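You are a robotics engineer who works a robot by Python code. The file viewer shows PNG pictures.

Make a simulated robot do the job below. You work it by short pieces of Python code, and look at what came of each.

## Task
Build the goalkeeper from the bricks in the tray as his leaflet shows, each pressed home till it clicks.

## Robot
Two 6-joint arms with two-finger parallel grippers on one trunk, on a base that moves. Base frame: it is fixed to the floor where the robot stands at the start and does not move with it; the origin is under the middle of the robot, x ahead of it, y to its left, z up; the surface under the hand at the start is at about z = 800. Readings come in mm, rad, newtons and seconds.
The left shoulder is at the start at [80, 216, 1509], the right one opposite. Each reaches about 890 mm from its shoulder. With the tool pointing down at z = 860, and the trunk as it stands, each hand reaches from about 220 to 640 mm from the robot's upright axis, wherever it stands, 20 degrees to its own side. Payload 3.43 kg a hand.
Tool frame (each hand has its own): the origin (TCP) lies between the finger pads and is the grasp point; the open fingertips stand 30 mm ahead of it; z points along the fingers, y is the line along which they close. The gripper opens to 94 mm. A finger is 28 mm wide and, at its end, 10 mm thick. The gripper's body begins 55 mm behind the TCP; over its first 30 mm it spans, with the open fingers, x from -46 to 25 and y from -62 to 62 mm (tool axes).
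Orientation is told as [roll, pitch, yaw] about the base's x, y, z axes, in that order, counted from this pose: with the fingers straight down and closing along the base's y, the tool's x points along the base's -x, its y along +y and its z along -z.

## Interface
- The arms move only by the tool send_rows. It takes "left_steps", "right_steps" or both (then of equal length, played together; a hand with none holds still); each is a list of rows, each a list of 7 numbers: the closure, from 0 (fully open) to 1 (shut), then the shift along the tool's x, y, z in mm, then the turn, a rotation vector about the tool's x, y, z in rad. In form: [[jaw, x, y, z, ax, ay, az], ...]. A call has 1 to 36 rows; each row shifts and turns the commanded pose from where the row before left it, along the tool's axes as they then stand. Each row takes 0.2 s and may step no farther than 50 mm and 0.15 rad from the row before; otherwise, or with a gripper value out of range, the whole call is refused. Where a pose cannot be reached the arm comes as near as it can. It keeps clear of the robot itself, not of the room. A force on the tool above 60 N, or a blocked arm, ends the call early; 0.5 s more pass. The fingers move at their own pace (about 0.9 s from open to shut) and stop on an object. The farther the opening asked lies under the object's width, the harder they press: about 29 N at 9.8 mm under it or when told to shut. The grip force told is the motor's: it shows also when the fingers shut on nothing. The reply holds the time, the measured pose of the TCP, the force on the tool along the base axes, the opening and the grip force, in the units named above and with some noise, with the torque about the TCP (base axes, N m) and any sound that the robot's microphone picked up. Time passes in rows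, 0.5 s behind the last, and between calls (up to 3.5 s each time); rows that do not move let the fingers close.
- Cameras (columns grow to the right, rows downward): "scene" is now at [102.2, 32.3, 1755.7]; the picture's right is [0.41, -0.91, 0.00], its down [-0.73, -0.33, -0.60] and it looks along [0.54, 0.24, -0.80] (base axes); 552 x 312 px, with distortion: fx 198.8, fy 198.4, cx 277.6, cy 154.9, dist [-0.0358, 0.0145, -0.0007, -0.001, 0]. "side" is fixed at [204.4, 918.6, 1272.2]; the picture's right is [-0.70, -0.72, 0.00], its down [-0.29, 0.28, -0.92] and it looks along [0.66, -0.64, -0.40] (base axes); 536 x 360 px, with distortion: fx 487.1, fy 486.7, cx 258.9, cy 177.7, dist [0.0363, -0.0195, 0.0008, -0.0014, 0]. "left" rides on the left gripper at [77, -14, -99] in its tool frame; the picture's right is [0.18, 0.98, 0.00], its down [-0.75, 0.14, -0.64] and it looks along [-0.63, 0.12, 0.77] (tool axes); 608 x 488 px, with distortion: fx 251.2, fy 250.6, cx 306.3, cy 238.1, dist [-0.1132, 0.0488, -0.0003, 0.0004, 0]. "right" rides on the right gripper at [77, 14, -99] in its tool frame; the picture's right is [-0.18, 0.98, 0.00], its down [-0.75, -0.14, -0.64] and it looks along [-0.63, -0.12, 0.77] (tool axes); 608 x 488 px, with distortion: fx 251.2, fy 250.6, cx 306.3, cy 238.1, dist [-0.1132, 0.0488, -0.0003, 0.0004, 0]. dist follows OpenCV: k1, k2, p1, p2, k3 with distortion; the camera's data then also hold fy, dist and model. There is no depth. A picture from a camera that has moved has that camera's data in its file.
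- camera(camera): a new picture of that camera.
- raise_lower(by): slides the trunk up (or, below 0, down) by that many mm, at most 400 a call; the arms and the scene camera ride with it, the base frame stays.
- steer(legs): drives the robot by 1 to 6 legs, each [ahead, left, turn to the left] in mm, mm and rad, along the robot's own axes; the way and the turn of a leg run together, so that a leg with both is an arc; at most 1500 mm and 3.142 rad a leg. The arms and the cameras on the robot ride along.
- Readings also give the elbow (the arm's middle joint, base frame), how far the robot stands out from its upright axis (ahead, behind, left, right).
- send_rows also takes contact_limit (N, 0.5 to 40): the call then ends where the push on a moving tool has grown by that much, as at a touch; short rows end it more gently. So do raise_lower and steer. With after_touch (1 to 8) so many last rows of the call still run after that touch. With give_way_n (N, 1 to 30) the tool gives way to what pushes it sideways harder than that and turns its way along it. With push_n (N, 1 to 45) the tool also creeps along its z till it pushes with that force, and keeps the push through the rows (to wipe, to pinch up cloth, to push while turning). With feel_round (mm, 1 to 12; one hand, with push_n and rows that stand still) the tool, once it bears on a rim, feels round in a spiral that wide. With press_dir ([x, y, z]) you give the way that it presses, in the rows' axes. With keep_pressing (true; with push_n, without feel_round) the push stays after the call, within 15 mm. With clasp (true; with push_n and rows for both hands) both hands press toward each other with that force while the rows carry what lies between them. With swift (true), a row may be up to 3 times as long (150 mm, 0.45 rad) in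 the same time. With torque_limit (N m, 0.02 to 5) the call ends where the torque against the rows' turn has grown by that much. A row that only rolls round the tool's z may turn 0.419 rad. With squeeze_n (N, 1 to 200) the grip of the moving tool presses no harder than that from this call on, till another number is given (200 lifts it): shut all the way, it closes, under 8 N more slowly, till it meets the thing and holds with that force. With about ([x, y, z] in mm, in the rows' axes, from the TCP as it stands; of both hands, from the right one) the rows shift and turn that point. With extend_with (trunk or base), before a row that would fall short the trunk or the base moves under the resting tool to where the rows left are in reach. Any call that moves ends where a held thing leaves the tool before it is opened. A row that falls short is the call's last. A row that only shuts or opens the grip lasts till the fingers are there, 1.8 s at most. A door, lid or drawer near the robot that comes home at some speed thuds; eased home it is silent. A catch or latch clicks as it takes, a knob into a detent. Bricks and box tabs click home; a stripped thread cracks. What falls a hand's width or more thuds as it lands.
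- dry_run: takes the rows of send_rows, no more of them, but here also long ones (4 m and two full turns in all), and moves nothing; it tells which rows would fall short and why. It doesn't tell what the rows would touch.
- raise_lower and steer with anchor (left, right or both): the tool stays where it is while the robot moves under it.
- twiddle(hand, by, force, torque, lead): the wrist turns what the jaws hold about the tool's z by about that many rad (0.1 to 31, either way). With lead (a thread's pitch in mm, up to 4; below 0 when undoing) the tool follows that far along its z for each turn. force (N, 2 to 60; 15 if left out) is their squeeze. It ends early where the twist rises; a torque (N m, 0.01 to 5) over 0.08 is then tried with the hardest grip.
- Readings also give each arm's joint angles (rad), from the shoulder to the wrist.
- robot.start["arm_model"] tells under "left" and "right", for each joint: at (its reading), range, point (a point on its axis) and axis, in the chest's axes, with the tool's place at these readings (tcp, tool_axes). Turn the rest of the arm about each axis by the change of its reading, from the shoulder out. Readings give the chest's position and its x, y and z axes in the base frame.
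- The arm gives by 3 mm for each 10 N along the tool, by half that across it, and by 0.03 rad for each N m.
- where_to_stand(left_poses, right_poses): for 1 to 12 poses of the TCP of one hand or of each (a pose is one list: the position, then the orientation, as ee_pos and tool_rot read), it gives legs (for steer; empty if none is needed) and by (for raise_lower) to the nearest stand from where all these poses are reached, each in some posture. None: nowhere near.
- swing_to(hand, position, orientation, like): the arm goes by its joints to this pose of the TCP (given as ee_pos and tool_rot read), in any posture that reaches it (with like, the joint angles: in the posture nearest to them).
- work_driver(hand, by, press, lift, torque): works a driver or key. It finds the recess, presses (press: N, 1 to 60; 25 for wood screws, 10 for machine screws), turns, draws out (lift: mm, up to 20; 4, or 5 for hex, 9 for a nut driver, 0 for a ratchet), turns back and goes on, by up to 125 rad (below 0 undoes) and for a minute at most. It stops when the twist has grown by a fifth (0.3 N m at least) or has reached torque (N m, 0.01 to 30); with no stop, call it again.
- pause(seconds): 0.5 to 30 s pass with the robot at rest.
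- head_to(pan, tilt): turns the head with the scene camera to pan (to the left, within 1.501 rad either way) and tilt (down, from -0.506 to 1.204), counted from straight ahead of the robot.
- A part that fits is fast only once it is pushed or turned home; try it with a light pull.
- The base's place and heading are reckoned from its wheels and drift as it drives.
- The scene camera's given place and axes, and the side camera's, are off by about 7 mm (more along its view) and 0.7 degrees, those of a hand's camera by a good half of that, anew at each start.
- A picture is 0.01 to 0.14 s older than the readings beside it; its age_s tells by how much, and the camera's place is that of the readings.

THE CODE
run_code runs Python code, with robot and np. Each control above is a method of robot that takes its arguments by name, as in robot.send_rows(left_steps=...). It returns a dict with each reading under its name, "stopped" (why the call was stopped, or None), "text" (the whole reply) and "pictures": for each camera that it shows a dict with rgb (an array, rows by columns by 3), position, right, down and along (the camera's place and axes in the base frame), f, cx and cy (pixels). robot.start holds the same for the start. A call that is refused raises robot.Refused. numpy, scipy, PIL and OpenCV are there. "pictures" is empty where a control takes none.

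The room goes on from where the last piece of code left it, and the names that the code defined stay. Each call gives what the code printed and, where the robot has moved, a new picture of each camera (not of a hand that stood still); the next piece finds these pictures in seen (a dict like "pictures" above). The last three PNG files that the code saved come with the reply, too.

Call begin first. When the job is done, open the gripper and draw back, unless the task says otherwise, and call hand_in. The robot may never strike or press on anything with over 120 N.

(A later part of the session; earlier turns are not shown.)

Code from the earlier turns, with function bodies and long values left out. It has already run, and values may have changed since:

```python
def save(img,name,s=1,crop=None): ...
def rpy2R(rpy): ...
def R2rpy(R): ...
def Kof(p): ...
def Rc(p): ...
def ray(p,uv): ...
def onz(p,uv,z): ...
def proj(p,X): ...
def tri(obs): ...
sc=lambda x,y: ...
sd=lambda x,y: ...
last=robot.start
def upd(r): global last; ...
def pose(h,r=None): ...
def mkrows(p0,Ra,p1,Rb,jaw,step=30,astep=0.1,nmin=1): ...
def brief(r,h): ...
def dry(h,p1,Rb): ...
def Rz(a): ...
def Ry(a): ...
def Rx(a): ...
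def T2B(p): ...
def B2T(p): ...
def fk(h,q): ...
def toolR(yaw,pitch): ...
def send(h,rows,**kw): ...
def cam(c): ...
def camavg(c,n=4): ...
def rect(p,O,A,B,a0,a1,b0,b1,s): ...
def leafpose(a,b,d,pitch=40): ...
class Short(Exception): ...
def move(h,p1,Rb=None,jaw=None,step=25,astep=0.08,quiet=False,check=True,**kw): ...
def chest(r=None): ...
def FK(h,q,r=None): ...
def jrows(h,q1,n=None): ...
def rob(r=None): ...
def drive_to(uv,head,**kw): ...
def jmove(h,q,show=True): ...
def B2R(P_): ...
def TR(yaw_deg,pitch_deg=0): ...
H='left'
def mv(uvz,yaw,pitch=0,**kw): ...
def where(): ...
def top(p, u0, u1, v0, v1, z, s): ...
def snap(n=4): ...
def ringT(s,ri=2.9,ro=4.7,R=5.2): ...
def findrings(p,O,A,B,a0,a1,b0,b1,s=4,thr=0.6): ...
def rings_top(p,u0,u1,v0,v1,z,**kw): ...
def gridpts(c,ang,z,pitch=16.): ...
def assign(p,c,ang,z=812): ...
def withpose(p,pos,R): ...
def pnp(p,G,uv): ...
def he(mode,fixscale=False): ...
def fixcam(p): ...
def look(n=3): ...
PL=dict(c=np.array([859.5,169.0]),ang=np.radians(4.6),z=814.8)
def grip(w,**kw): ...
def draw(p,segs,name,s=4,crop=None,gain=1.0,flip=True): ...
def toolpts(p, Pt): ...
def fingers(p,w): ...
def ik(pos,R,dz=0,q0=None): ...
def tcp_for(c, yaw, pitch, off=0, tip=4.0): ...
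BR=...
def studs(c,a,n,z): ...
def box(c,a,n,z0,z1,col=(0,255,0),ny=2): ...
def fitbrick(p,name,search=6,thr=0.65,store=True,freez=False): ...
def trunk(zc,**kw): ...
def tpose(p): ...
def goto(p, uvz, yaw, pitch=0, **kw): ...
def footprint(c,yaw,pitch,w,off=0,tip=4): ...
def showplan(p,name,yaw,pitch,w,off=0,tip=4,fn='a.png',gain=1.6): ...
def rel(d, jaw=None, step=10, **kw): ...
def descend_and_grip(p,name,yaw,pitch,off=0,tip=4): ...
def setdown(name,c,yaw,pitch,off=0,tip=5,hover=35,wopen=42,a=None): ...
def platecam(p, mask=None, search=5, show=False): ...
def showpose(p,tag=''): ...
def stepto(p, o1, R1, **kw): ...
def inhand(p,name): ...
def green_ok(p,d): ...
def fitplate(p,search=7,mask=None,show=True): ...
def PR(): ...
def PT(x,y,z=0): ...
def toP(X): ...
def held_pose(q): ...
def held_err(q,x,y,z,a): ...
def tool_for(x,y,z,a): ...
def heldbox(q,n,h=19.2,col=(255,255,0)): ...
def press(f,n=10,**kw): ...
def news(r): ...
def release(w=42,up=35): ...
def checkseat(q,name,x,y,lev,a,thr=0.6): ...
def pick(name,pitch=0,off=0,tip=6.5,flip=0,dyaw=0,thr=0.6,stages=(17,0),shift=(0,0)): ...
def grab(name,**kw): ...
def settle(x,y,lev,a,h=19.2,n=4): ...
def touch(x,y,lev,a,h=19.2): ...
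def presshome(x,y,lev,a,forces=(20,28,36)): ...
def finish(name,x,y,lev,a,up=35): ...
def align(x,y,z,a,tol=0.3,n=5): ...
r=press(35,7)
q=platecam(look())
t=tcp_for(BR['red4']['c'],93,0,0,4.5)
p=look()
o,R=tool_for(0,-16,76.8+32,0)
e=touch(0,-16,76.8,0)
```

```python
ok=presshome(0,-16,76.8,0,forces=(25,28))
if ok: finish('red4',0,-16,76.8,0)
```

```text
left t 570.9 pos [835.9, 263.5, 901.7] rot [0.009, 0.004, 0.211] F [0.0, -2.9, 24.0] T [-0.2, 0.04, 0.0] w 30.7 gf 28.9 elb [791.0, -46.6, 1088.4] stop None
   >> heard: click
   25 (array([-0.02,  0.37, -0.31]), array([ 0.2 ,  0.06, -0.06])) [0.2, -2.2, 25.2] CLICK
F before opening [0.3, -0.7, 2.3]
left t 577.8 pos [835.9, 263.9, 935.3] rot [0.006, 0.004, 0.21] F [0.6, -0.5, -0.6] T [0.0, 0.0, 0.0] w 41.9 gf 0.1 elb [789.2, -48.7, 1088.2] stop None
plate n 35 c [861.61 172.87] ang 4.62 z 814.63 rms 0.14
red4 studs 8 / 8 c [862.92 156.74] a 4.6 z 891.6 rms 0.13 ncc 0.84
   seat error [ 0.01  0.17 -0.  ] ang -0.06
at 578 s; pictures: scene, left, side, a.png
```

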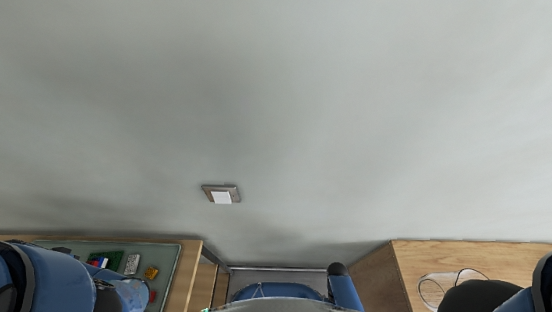

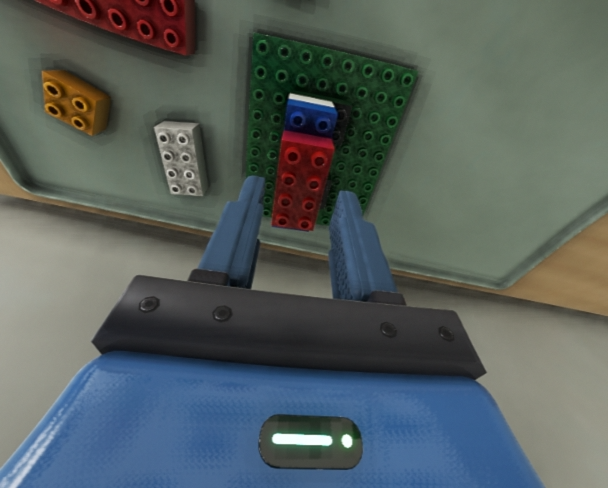

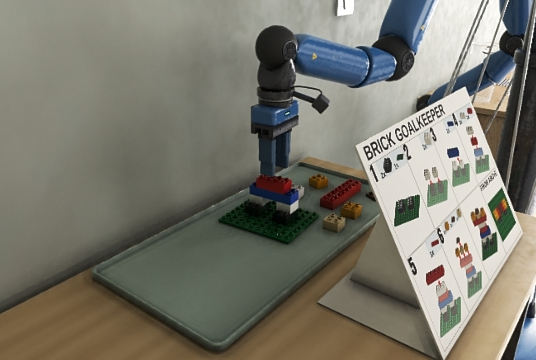

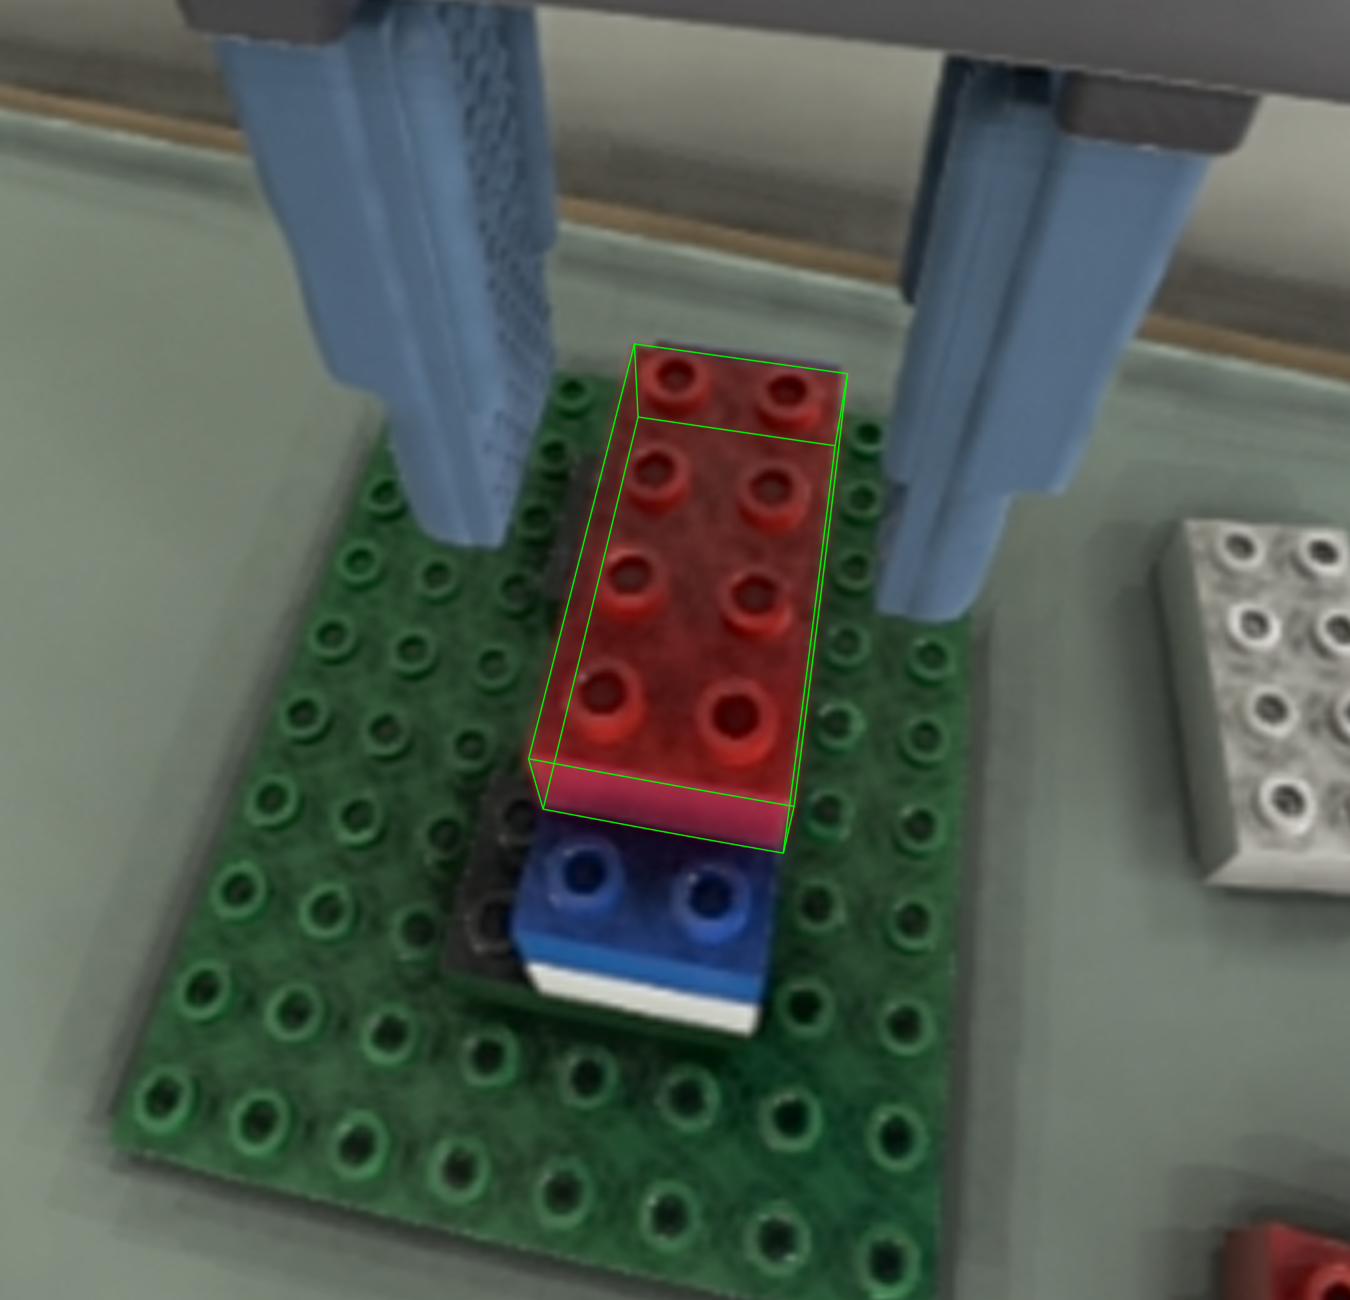

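```python
rel([0,0,15])
drive_to((660,-578),0.0)
mv([862,140,950],5,0,quiet=True)
p=look();x,_,_=fitplate(p);PL['c']=x[:2];PL['ang']=x[2]
t=tcp_for(BR['white4']['c'],9.4,0,0,4.5)
mv([t[0],t[1],945],9.4,0,quiet=True)
mv(t+[0,0,34],9.4,0);where()
p=look();fitbrick(p,'white4')
showplan(p,'white4',BR['white4']['a'],0,42,tip=4.5,gain=1.2,fn='b.png')
grab('white4',tip=4.5)
rel([0,0,113])
o,R=tool_for(0,-16,96+30,0);move(H,o,R,quiet=True);where()
e=touch(0,-16,96,0)
```

```text
robot T [ 656.79 -579.18] head 0.003 stop None stands [305.0, 371.0, 714.0, 337.0]
plate n 35 c [861.86 172.69] ang 4.5 z 815.19 rms 0.12
left t 585.6 pos [884.4, 167.7, 872.7] rot [0.0, 0.005, 0.291] F [0.8, -0.3, -0.2] T [0.02, -0.02, -0.07] w 41.9 gf 0.1 elb [806.2, -140.7, 1080.5] stop None
TCP T [898.44  55.53 872.7 ] rpy T deg [0.   0.29 9.47] elbow T [ 782.21 -240.63 1080.5 ] q [1.203, 0.264, 0.0, 1.415, 0.0, -1.681, -1.038] chest z 1420.2
white4 studs 8 / 8 c [897.27  53.71] a 9.2 z 828.0 rms 0.11 ncc 0.85
white4 studs 8 / 8 c [897.25  53.68] a 9.2 z 828.0 rms 0.14 ncc 0.85
  err [-1.4 -1.8] h 34.1
white4 studs 8 / 8 c [897.91  53.55] a 9.5 z 828.0 rms 0.15 ncc 0.78
  err [0.87 0.2 ] h 17.0
white4 studs 8 / 8 c [897.15  53.69] a 9.5 z 828.0 rms 0.21 ncc 0.81
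  final err [0.33 0.15 0.27]
left t 592.1 pos [883.3, 165.4, 838.1] rot [0.006, 0.002, 0.29] F [0.4, 0.0, 0.2] T [0.01, 0.03, 0.01] w 30.8 gf 29.2 elb [806.5, -143.6, 1080.4] stop None
white4 studs 7 / 8 c [897.23  53.26] a 8.9 z 828.0 rms 0.21 ncc 0.75
 tool [896.84  53.69 837.85] rpy [0.4  0.13 9.48] None 0
 tool [896.87  54.   837.66] rpy [0.39 0.08 9.5 ] 19 0.13
white4 studs 6 / 8 c [897.16  53.57] a 8.9 z 828.0 rms 0.16 ncc 0.77
in hand [-0.23 -0.54  9.65] yaw -0.56 tilt [0.08 0.39]
TCP T [862.64 156.72 949.6 ] rpy T deg [0.46 0.   5.  ] elbow T [ 788.41 -154.03 1130.6 ] q [1.333, 0.536, 0.0, 1.237, -0.003, -1.765, -1.246] chest z 1420.2
  err [ 0.81  1.93 15.17] rot [-0.05 -0.02  0.  ] n 32 0.12
  err [-0.2  -0.5   1.37] rot [ 0.04 -0.01 -0.03] n 30 0.09
  err [ 0.92 -0.26  0.08] rot [ 0.   -0.   -0.03] n 32 0.09
  err [ 0.89 -0.34 -0.02] rot [ 0.   -0.01 -0.01] n 30 0.1
  err [-0.08 -0.23  0.62] rot [ 0.02 -0.02 -0.03] n 30 0.12
  err [-0.04 -0.19  8.08] rot [ 0.03 -0.01 -0.02] n 32 0.12
  err [0.19 1.2  0.22] rot [-0.   -0.01 -0.04] n 28 0.09
  err [ 0.33  0.2  -0.38] rot [ 0.06  0.05 -0.03] n 28 0.1
left t 606.0 pos [835.4, 262.9, 924.3] rot [0.008, 0.0, 0.213] F [0.3, 0.7, 0.9] T [0.02, 0.02, -0.01] w 30.8 gf 28.9 elb [799.5, -56.0, 1125.1] stop stopped in row 8 (left hand): the force on the tool changed by as much as was asked; the commanded pose now lies on the row's line, as far along as the tool got
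  settle [-0.11 -0.15  3.48] [ 0.18  0.05 -0.01] [-0.5, 1.8, 1.8]
at 607 s; pictures: scene, right, left, side, b.png, a.png
```

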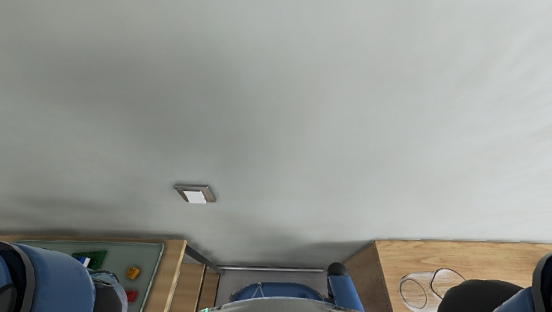

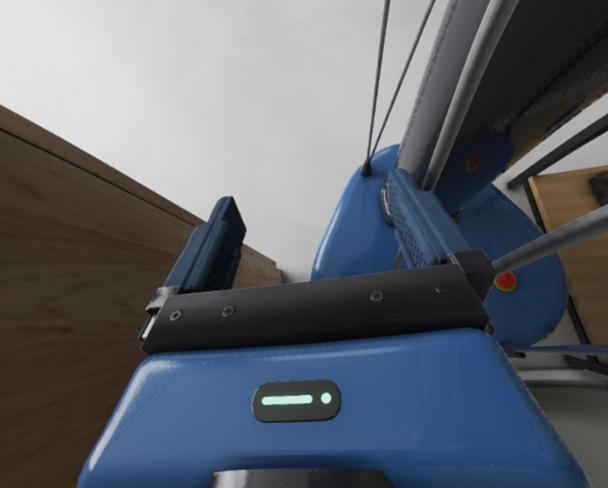

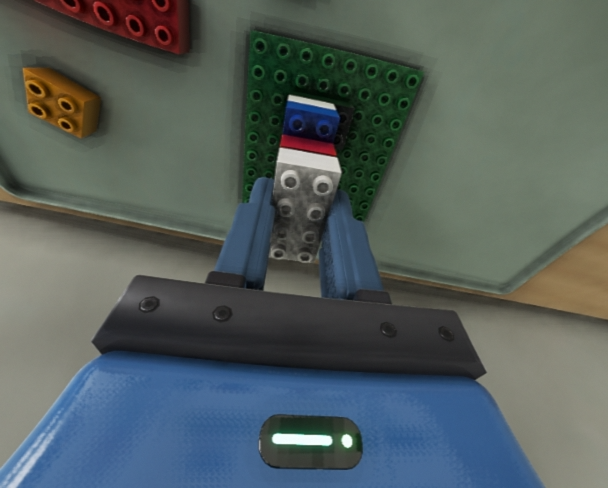

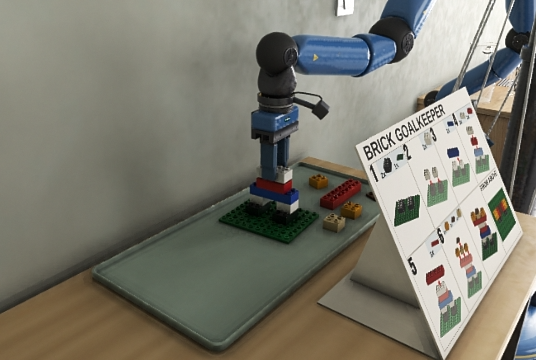

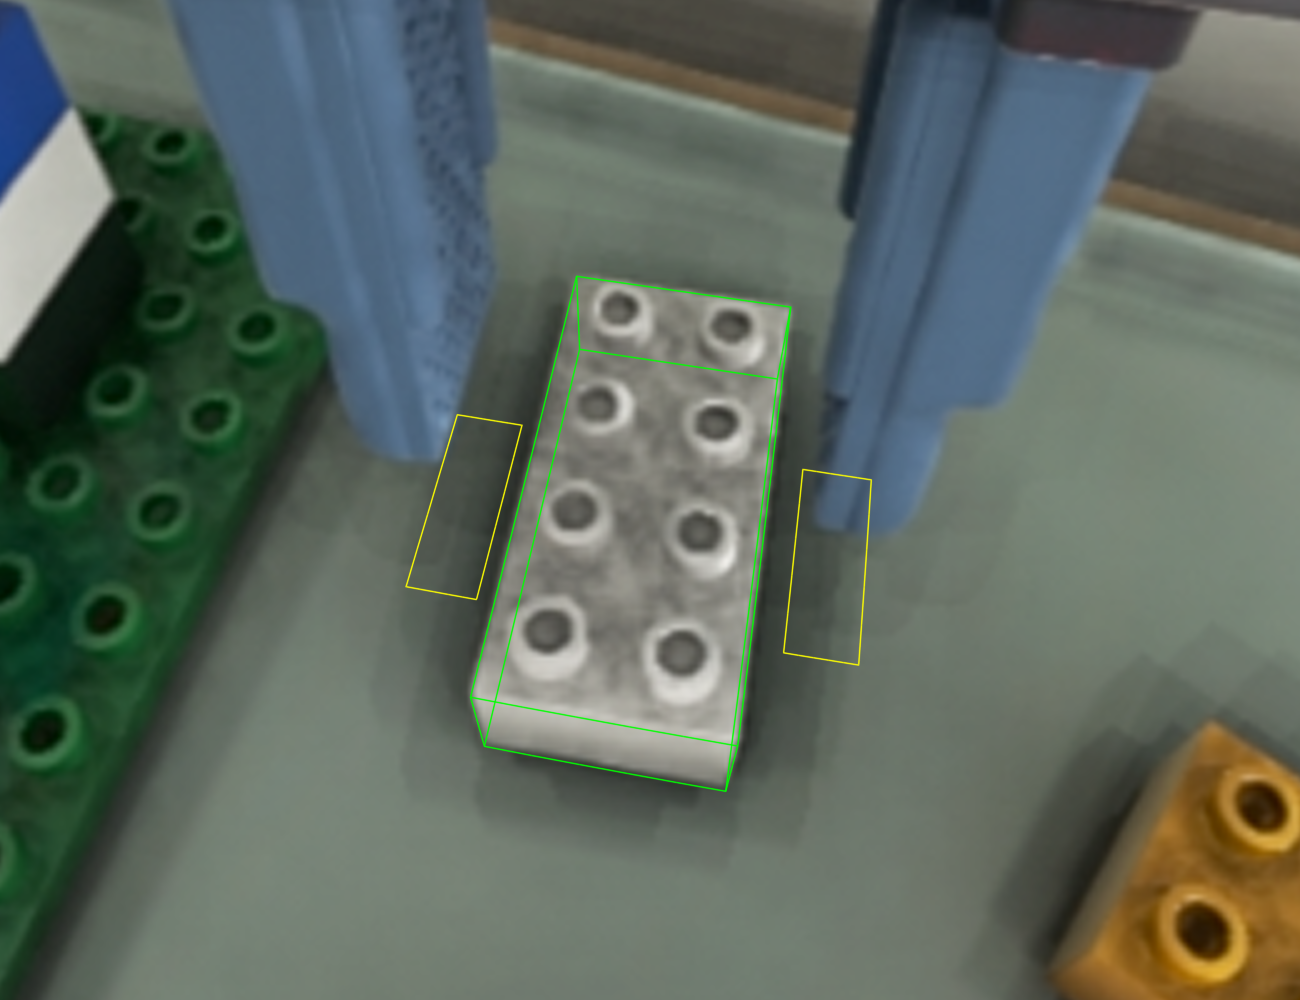

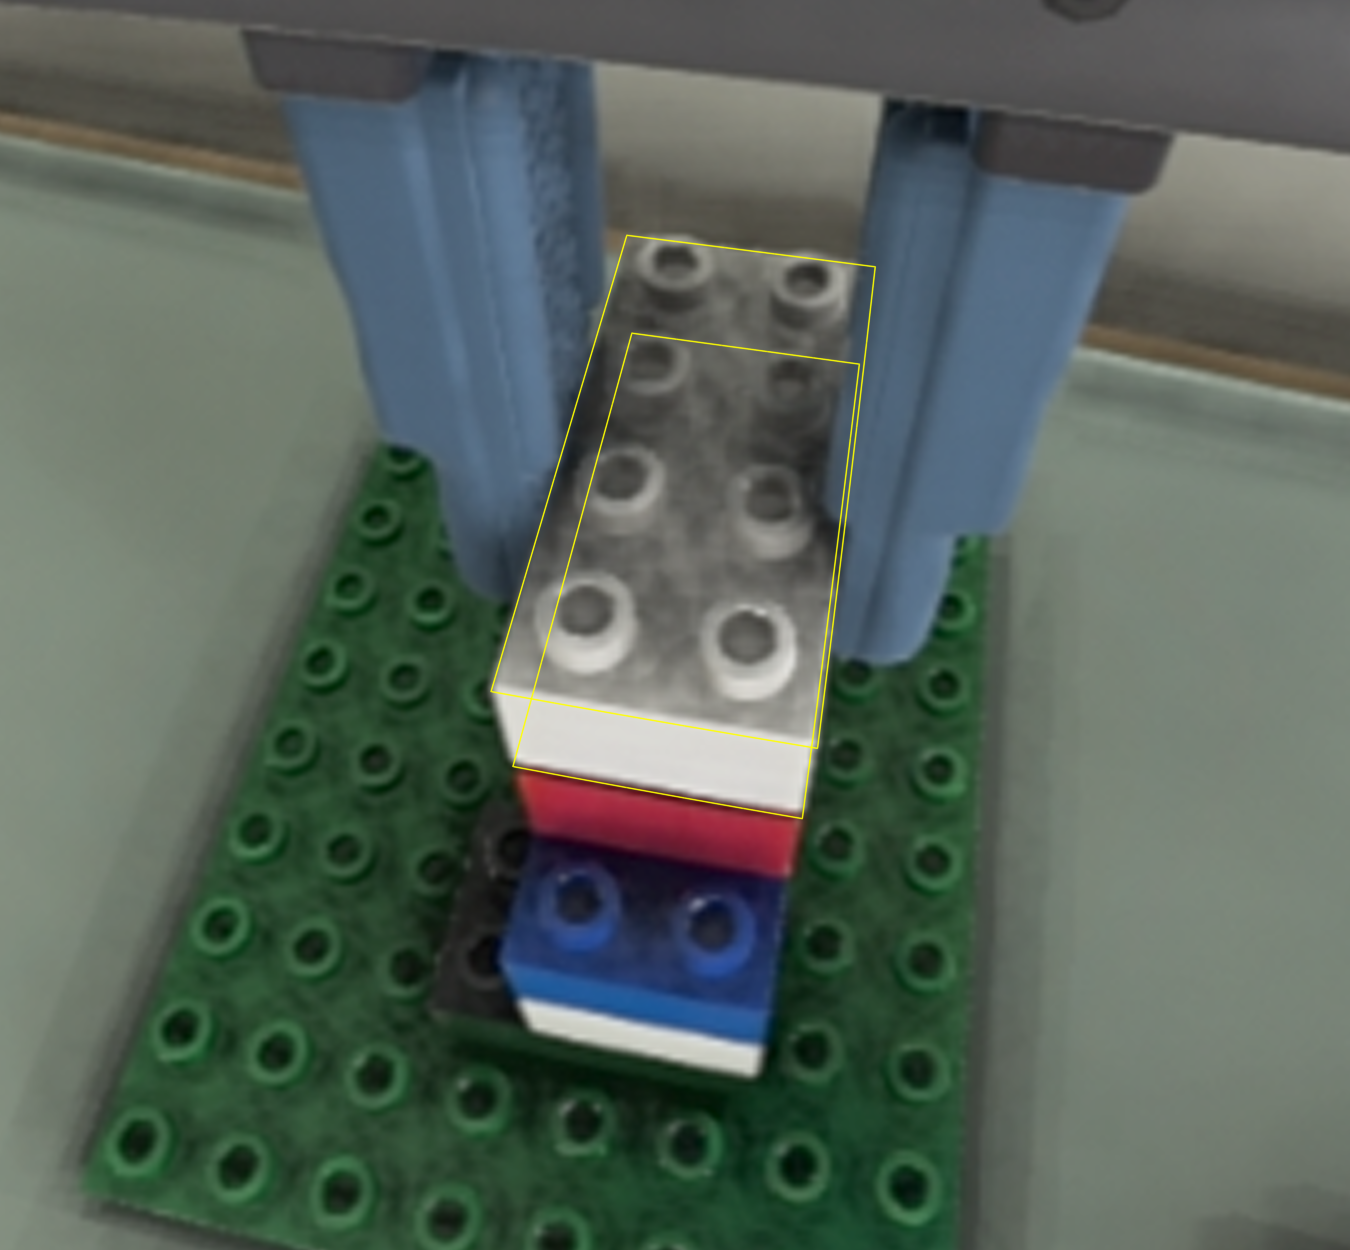

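```python
ok=presshome(0,-16,96,0,forces=(25,28))
if ok: finish('white4',0,-16,96,0)
```

```text
left t 608.9 pos [836.0, 263.0, 920.1] rot [0.014, -0.001, 0.215] F [0.3, -0.4, 24.9] T [-0.18, 0.05, -0.04] w 30.8 gf 28.9 elb [797.7, -56.3, 1125.9] stop None
   >> heard: click
   25 (array([-0.23, -0.06,  0.12]), array([ 0.31, -0.06, -0.06])) [-1.1, -1.4, 24.8] CLICK
F before opening [-0.6, 1.5, 5.0]
left t 615.8 pos [836.9, 261.8, 953.7] rot [0.009, -0.001, 0.215] F [0.5, 0.3, -0.1] T [0.0, -0.03, 0.01] w 41.8 gf 0.1 elb [800.9, -56.2, 1126.1] stop None
plate n 35 c [862.3  171.35] ang 4.64 z 815.27 rms 0.11
white4 studs 8 / 8 c [863.34 156.24] a 4.6 z 910.8 rms 0.08 ncc 0.84
   seat error [-0.02  0.17 -0.  ] ang -0.01
at 616 s; pictures: scene, left, side, a.png
```

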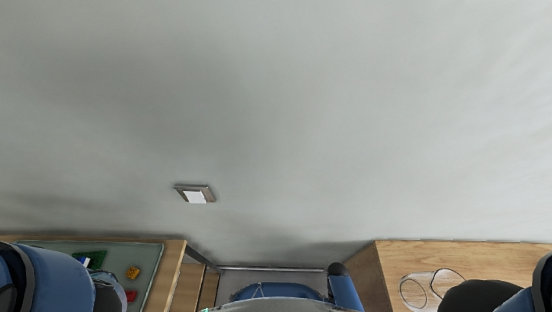

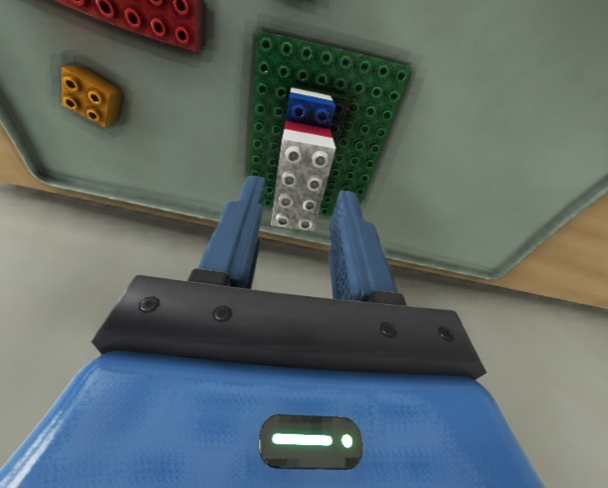

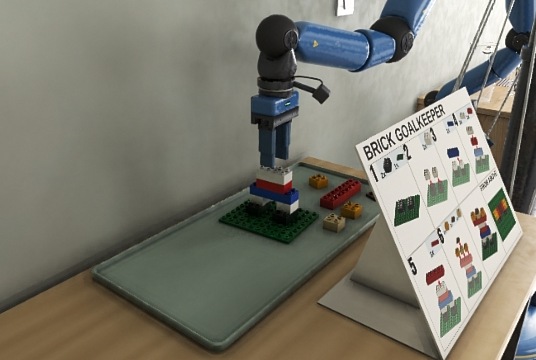

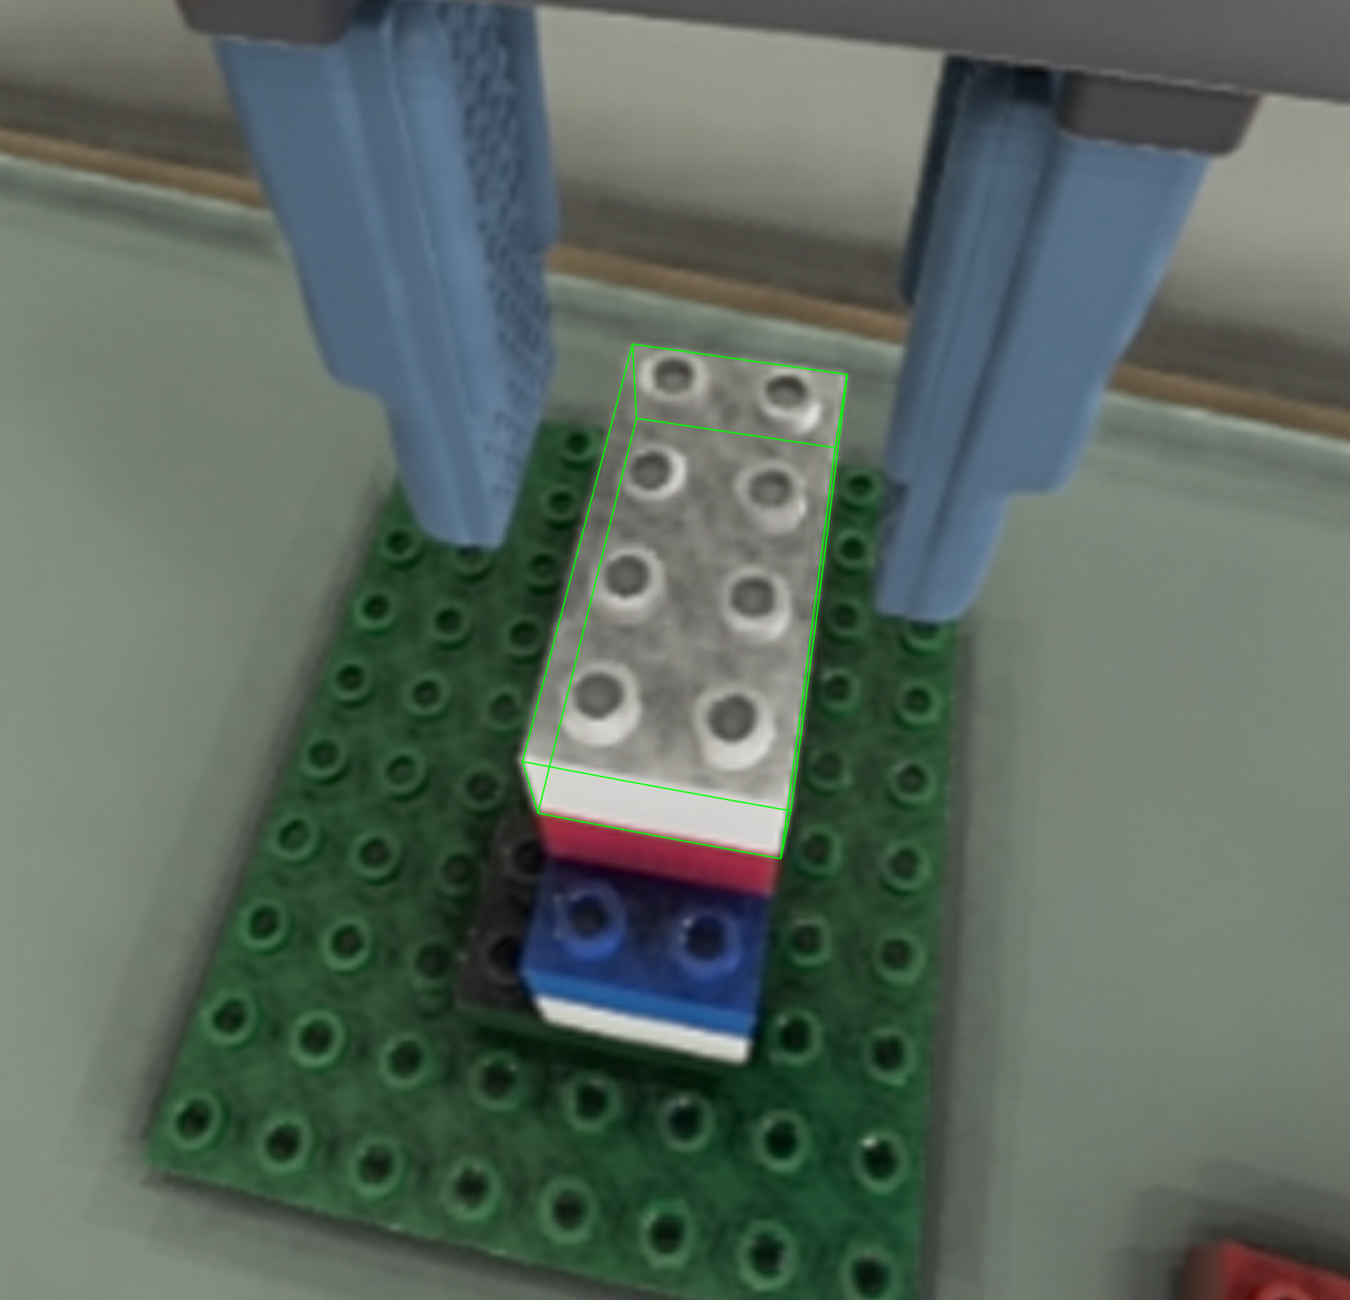

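```python
rel([0,0,8])
mv([835,70,955],40,0,quiet=True)
t=tcp_for(BR['red8']['c'],89.6,0,0,4.5)
mv([t[0],t[1]+10,915],89.6,0,quiet=True)
mv(t+[0,0,34],89.6,0);where()
p=look();fitbrick(p,'red8')
showplan(p,'red8',BR['red8']['a'],0,42,tip=4.5,gain=1.2,fn='b.png')
grab('red8',tip=4.5)
rel([0,0,70])
trunk(1460)
mv([830,30,965],5,0,quiet=True)
o,R=tool_for(0,-16,115.2+30,0);move(H,o,R,quiet=True);where()
e=touch(0,-16,115.2,0)
```

```text
left t 622.4 pos [790.2, 93.3, 871.5] rot [0.002, 0.003, 1.691] F [0.3, -0.3, 0.5] T [-0.01, -0.03, 0.0] w 41.8 gf 0.1 elb [778.8, -223.6, 1061.4] stop None
TCP T [795.66  -6.47 871.5 ] rpy T deg [ 0.11  0.17 89.69] elbow T [ 744.63 -319.45 1061.4 ] q [1.408, 0.023, 0.0, 1.721, -0.002, -1.747, 0.154] chest z 1420.3
red8 studs 16 / 16 c [796.61  -5.33] a 89.5 z 828.0 rms 0.18 ncc 0.9
red8 studs 16 / 16 c [796.6  -5.3] a 89.6 z 828.0 rms 0.18 ncc 0.9
  err [1.76 1.2 ] h 33.5
red8 studs 16 / 16 c [796.6   -3.45] a 89.5 z 828.0 rms 0.12 ncc 0.89
  err [-1.32  0.14] h 18.0
red8 studs 16 / 16 c [795.83  -4.23] a 89.5 z 828.0 rms 0.16 ncc 0.89
  final err [ 0.65 -0.55 -0.9 ]
left t 629.3 pos [789.7, 95.4, 837.0] rot [-0.001, 0.005, 1.692] F [-0.5, -0.4, 0.3] T [0.01, 0.0, 0.0] w 30.9 gf 28.7 elb [777.7, -225.7, 1058.5] stop None
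red8 studs 16 / 16 c [795.86  -4.73] a 89.5 z 828.0 rms 0.33 ncc 0.85
 tool [795.38  -4.37 836.92] rpy [-0.11  0.29 89.85] None 0
no plate plate not seen
in hand [ 0.32 -0.47  8.92] yaw -0.33 tilt [ 0.29 -0.11]
chest 1459.9 stop None TCP [795.64  -3.45 947.9 ] elbow [ 744.92 -315.55 1100.4 ] right z 765.1
TCP T [862.7  153.99 969.9 ] rpy T deg [0.   0.29 4.77] elbow T [ 788.53 -156.26 1166.8 ] q [1.33, 0.532, 0.0, 1.182, -0.005, -1.716, -1.25] chest z 1459.9
  err [ 0.7   0.   17.14] rot [-0.06  0.13 -0.12] n 26 0.08
  err [ 0.89 -0.19  0.24] rot [ 0.09  0.13 -0.13] n 29 0.11
  err [-0.06  0.11 -0.07] rot [ 0.04  0.12 -0.15] n 29 0.1
  err [-0.08  0.11  7.46] rot [ 0.05  0.11 -0.15] n 29 0.1
  err [ 0.15 -0.61  0.3 ] rot [ 0.04  0.17 -0.14] n 28 0.1
  err [ 0.13 -0.43  0.38] rot [-0.    0.16 -0.14] n 29 0.1
  err [-0.21 -0.29  0.49] rot [ 0.07  0.15 -0.12] n 30 0.1
left t 647.1 pos [834.6, 262.9, 943.4] rot [-0.002, 0.005, 0.209] F [-0.2, 0.1, 0.2] T [0.03, 0.01, 0.01] w 30.9 gf 28.8 elb [800.6, -54.1, 1166.7] stop stopped in row 10 (left hand): the force on the tool changed by as much as was asked; the commanded pose now lies on the row's line, as far along as the tool got
  settle [-1.78  0.18  4.63] [ 0.08  0.11 -0.1 ] [-0.1, -0.2, -0.1]
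    moved [0.37 0.32 5.36]
  settle [-0.31  0.34  3.97] [0.04 0.11 0.01] [-1.2, 1.2, 1.0]
at 651 s; pictures: scene, right, left, side, b.png, a.png
```

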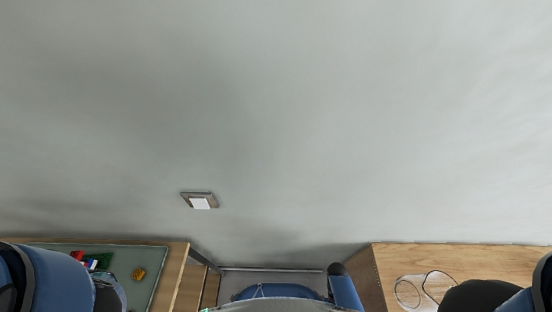

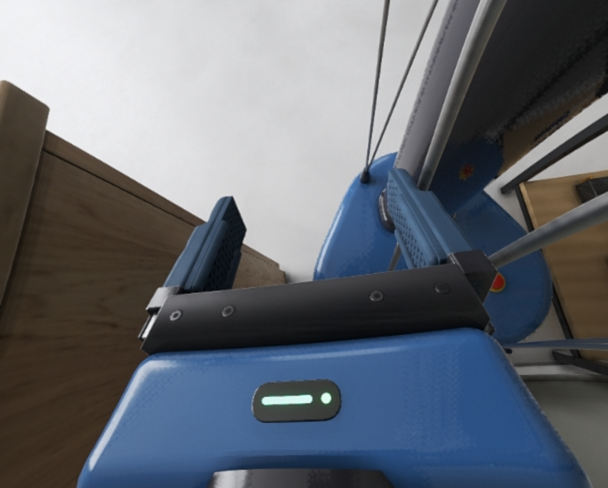

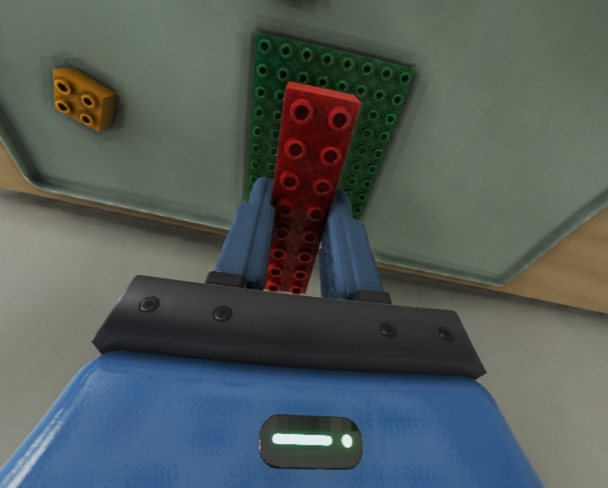

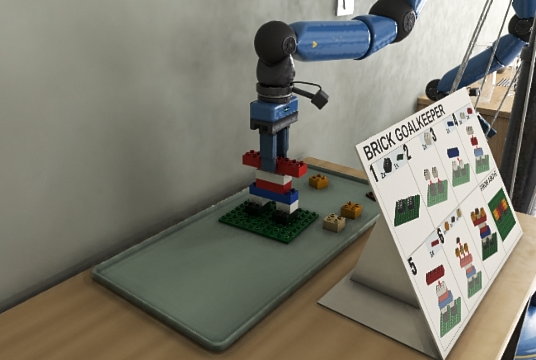

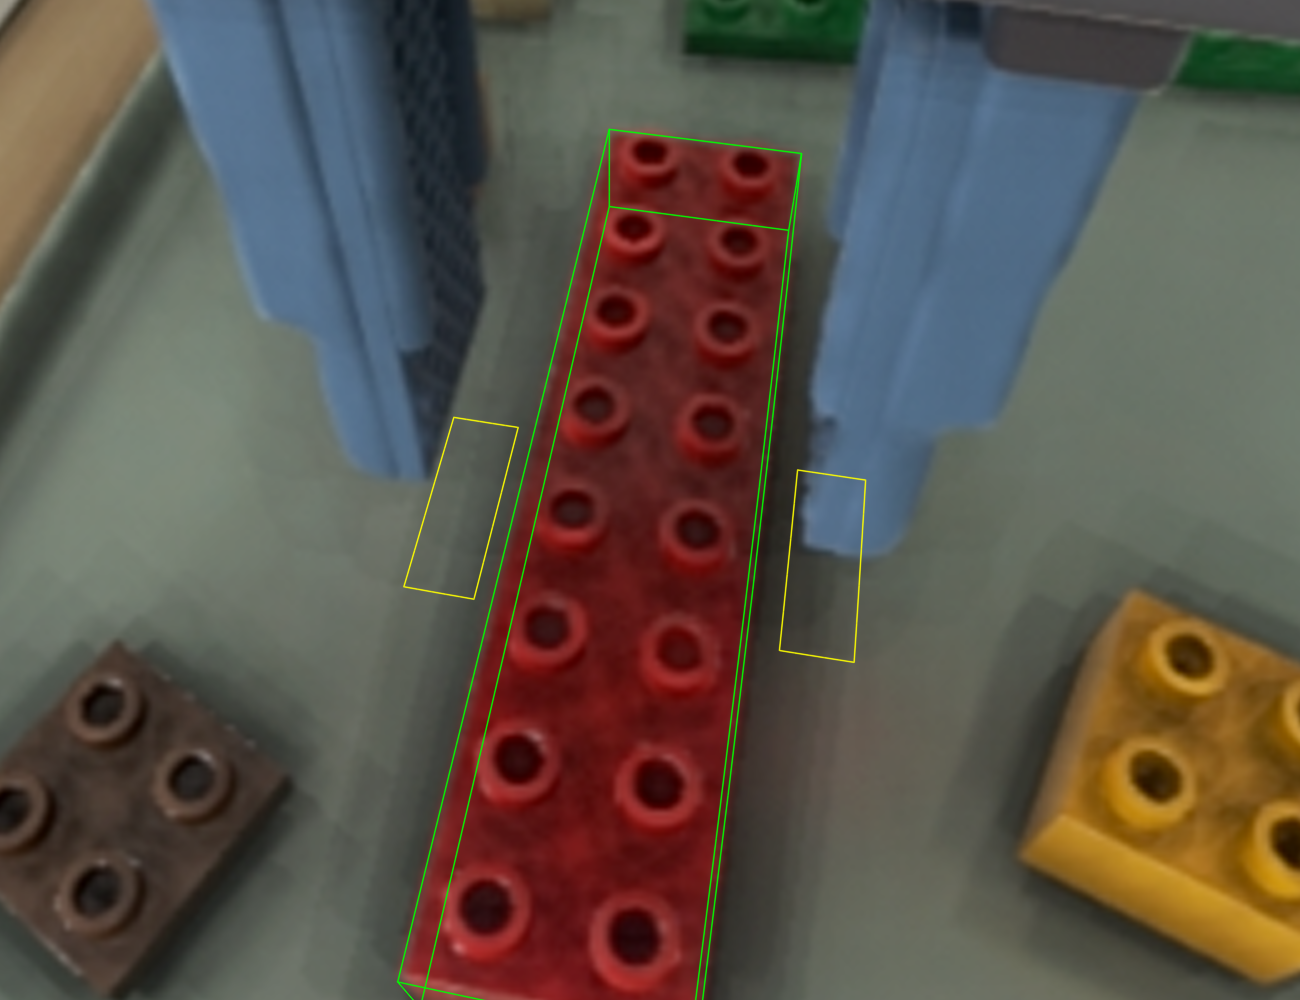

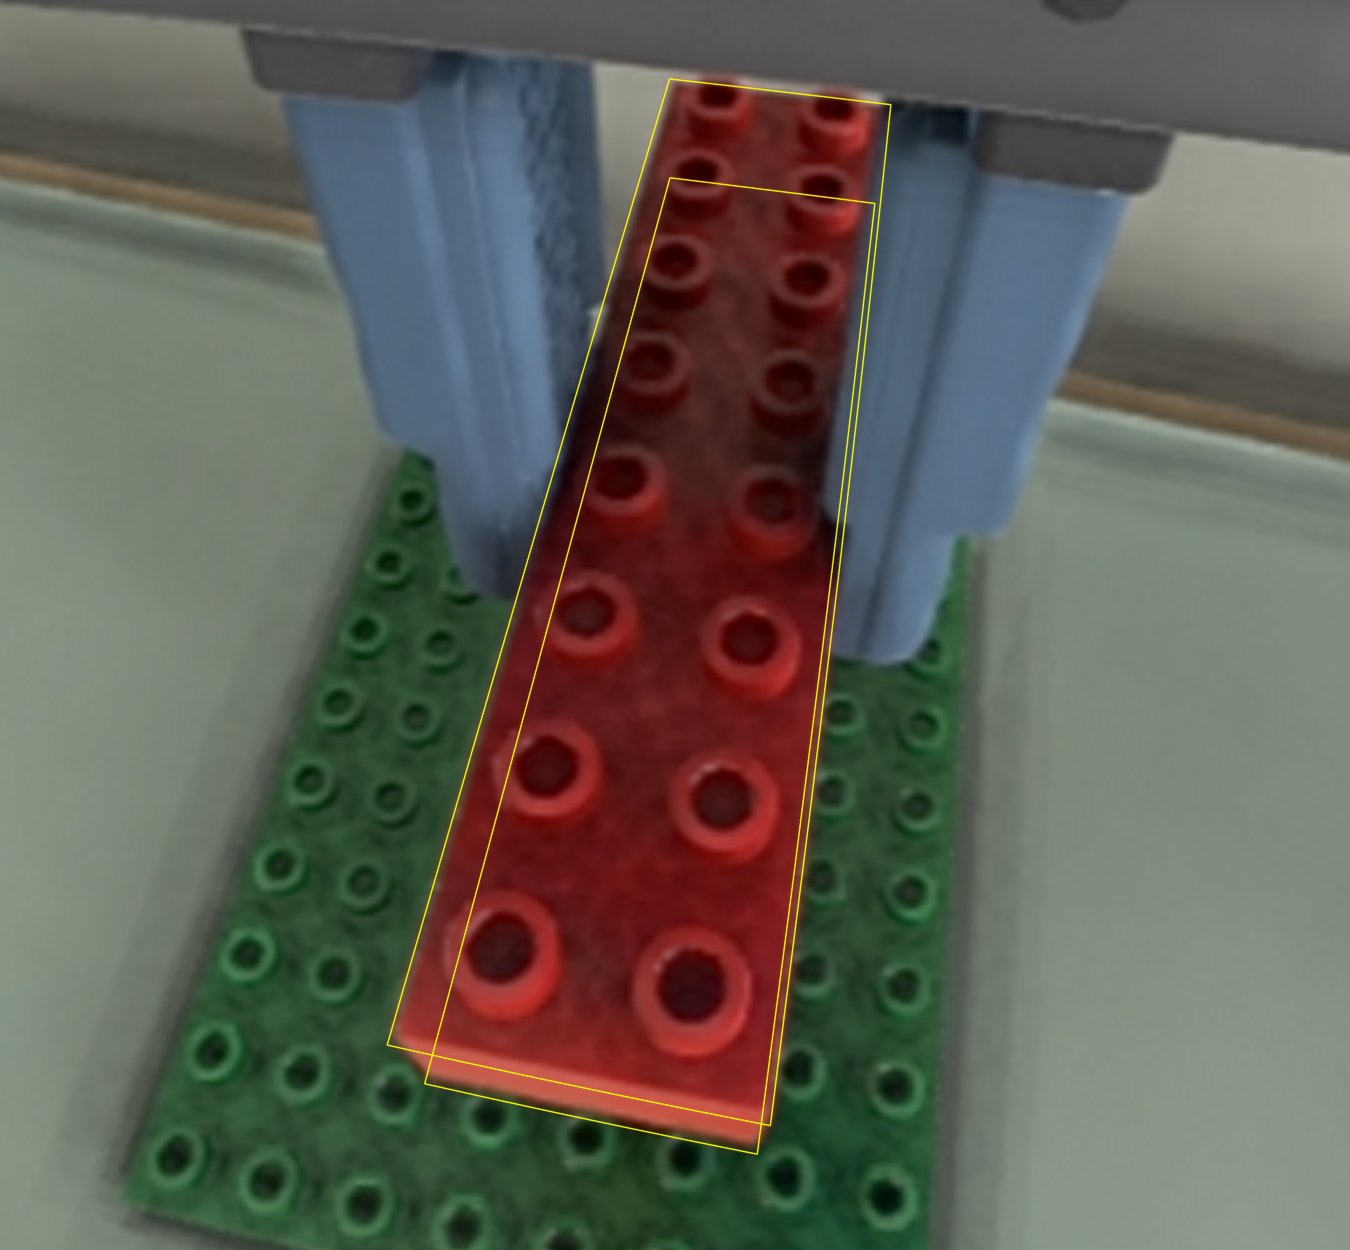

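```python
r=press(13,7);q=platecam(look());e=held_err(q,0,-16,115.2,0);print(e,last['left_ft_force'])
if e[0][2]<4.1:
    ok=presshome(0,-16,115.2,0,forces=(25,28))
    if ok: finish('red8',0,-16,115.2,0)
```

```text
left t 652.3 pos [836.3, 263.3, 942.7] rot [0.008, 0.002, 0.207] F [-1.0, 0.2, 12.8] T [0.03, 0.06, 0.0] w 30.9 gf 28.9 elb [799.6, -58.5, 1171.3] stop None
(array([-0.46,  0.26,  3.62]), array([ 0.36, -0.02,  0.01])) [-0.9, -0.7, 13.0]
left t 655.2 pos [836.2, 263.8, 939.1] rot [0.009, 0.002, 0.207] F [-0.5, -1.7, 25.1] T [-0.13, 0.07, 0.02] w 30.9 gf 29.3 elb [801.8, -48.1, 1166.4] stop None
   >> heard: click
   25 (array([-0.43,  0.19,  0.37]), array([ 0.52, -0.06,  0.02])) [-1.0, -1.5, 24.8] CLICK
F before opening [-2.5, 1.1, 4.3]
left t 662.6 pos [836.9, 263.7, 971.8] rot [0.005, 0.003, 0.209] F [-0.6, 0.1, 0.2] T [0.0, 0.0, 0.0] w 41.5 gf 0.2 elb [802.5, -55.9, 1164.8] stop None
plate n 28 c [862.61 171.57] ang 4.46 z 815.49 rms 0.11
red8 studs 16 / 16 c [863.62 156.35] a 4.4 z 930.0 rms 0.13 ncc 0.89
   seat error [0.07 0.5  0.  ] ang -0.03
at 663 s; pictures: scene, left, side, a.png
```

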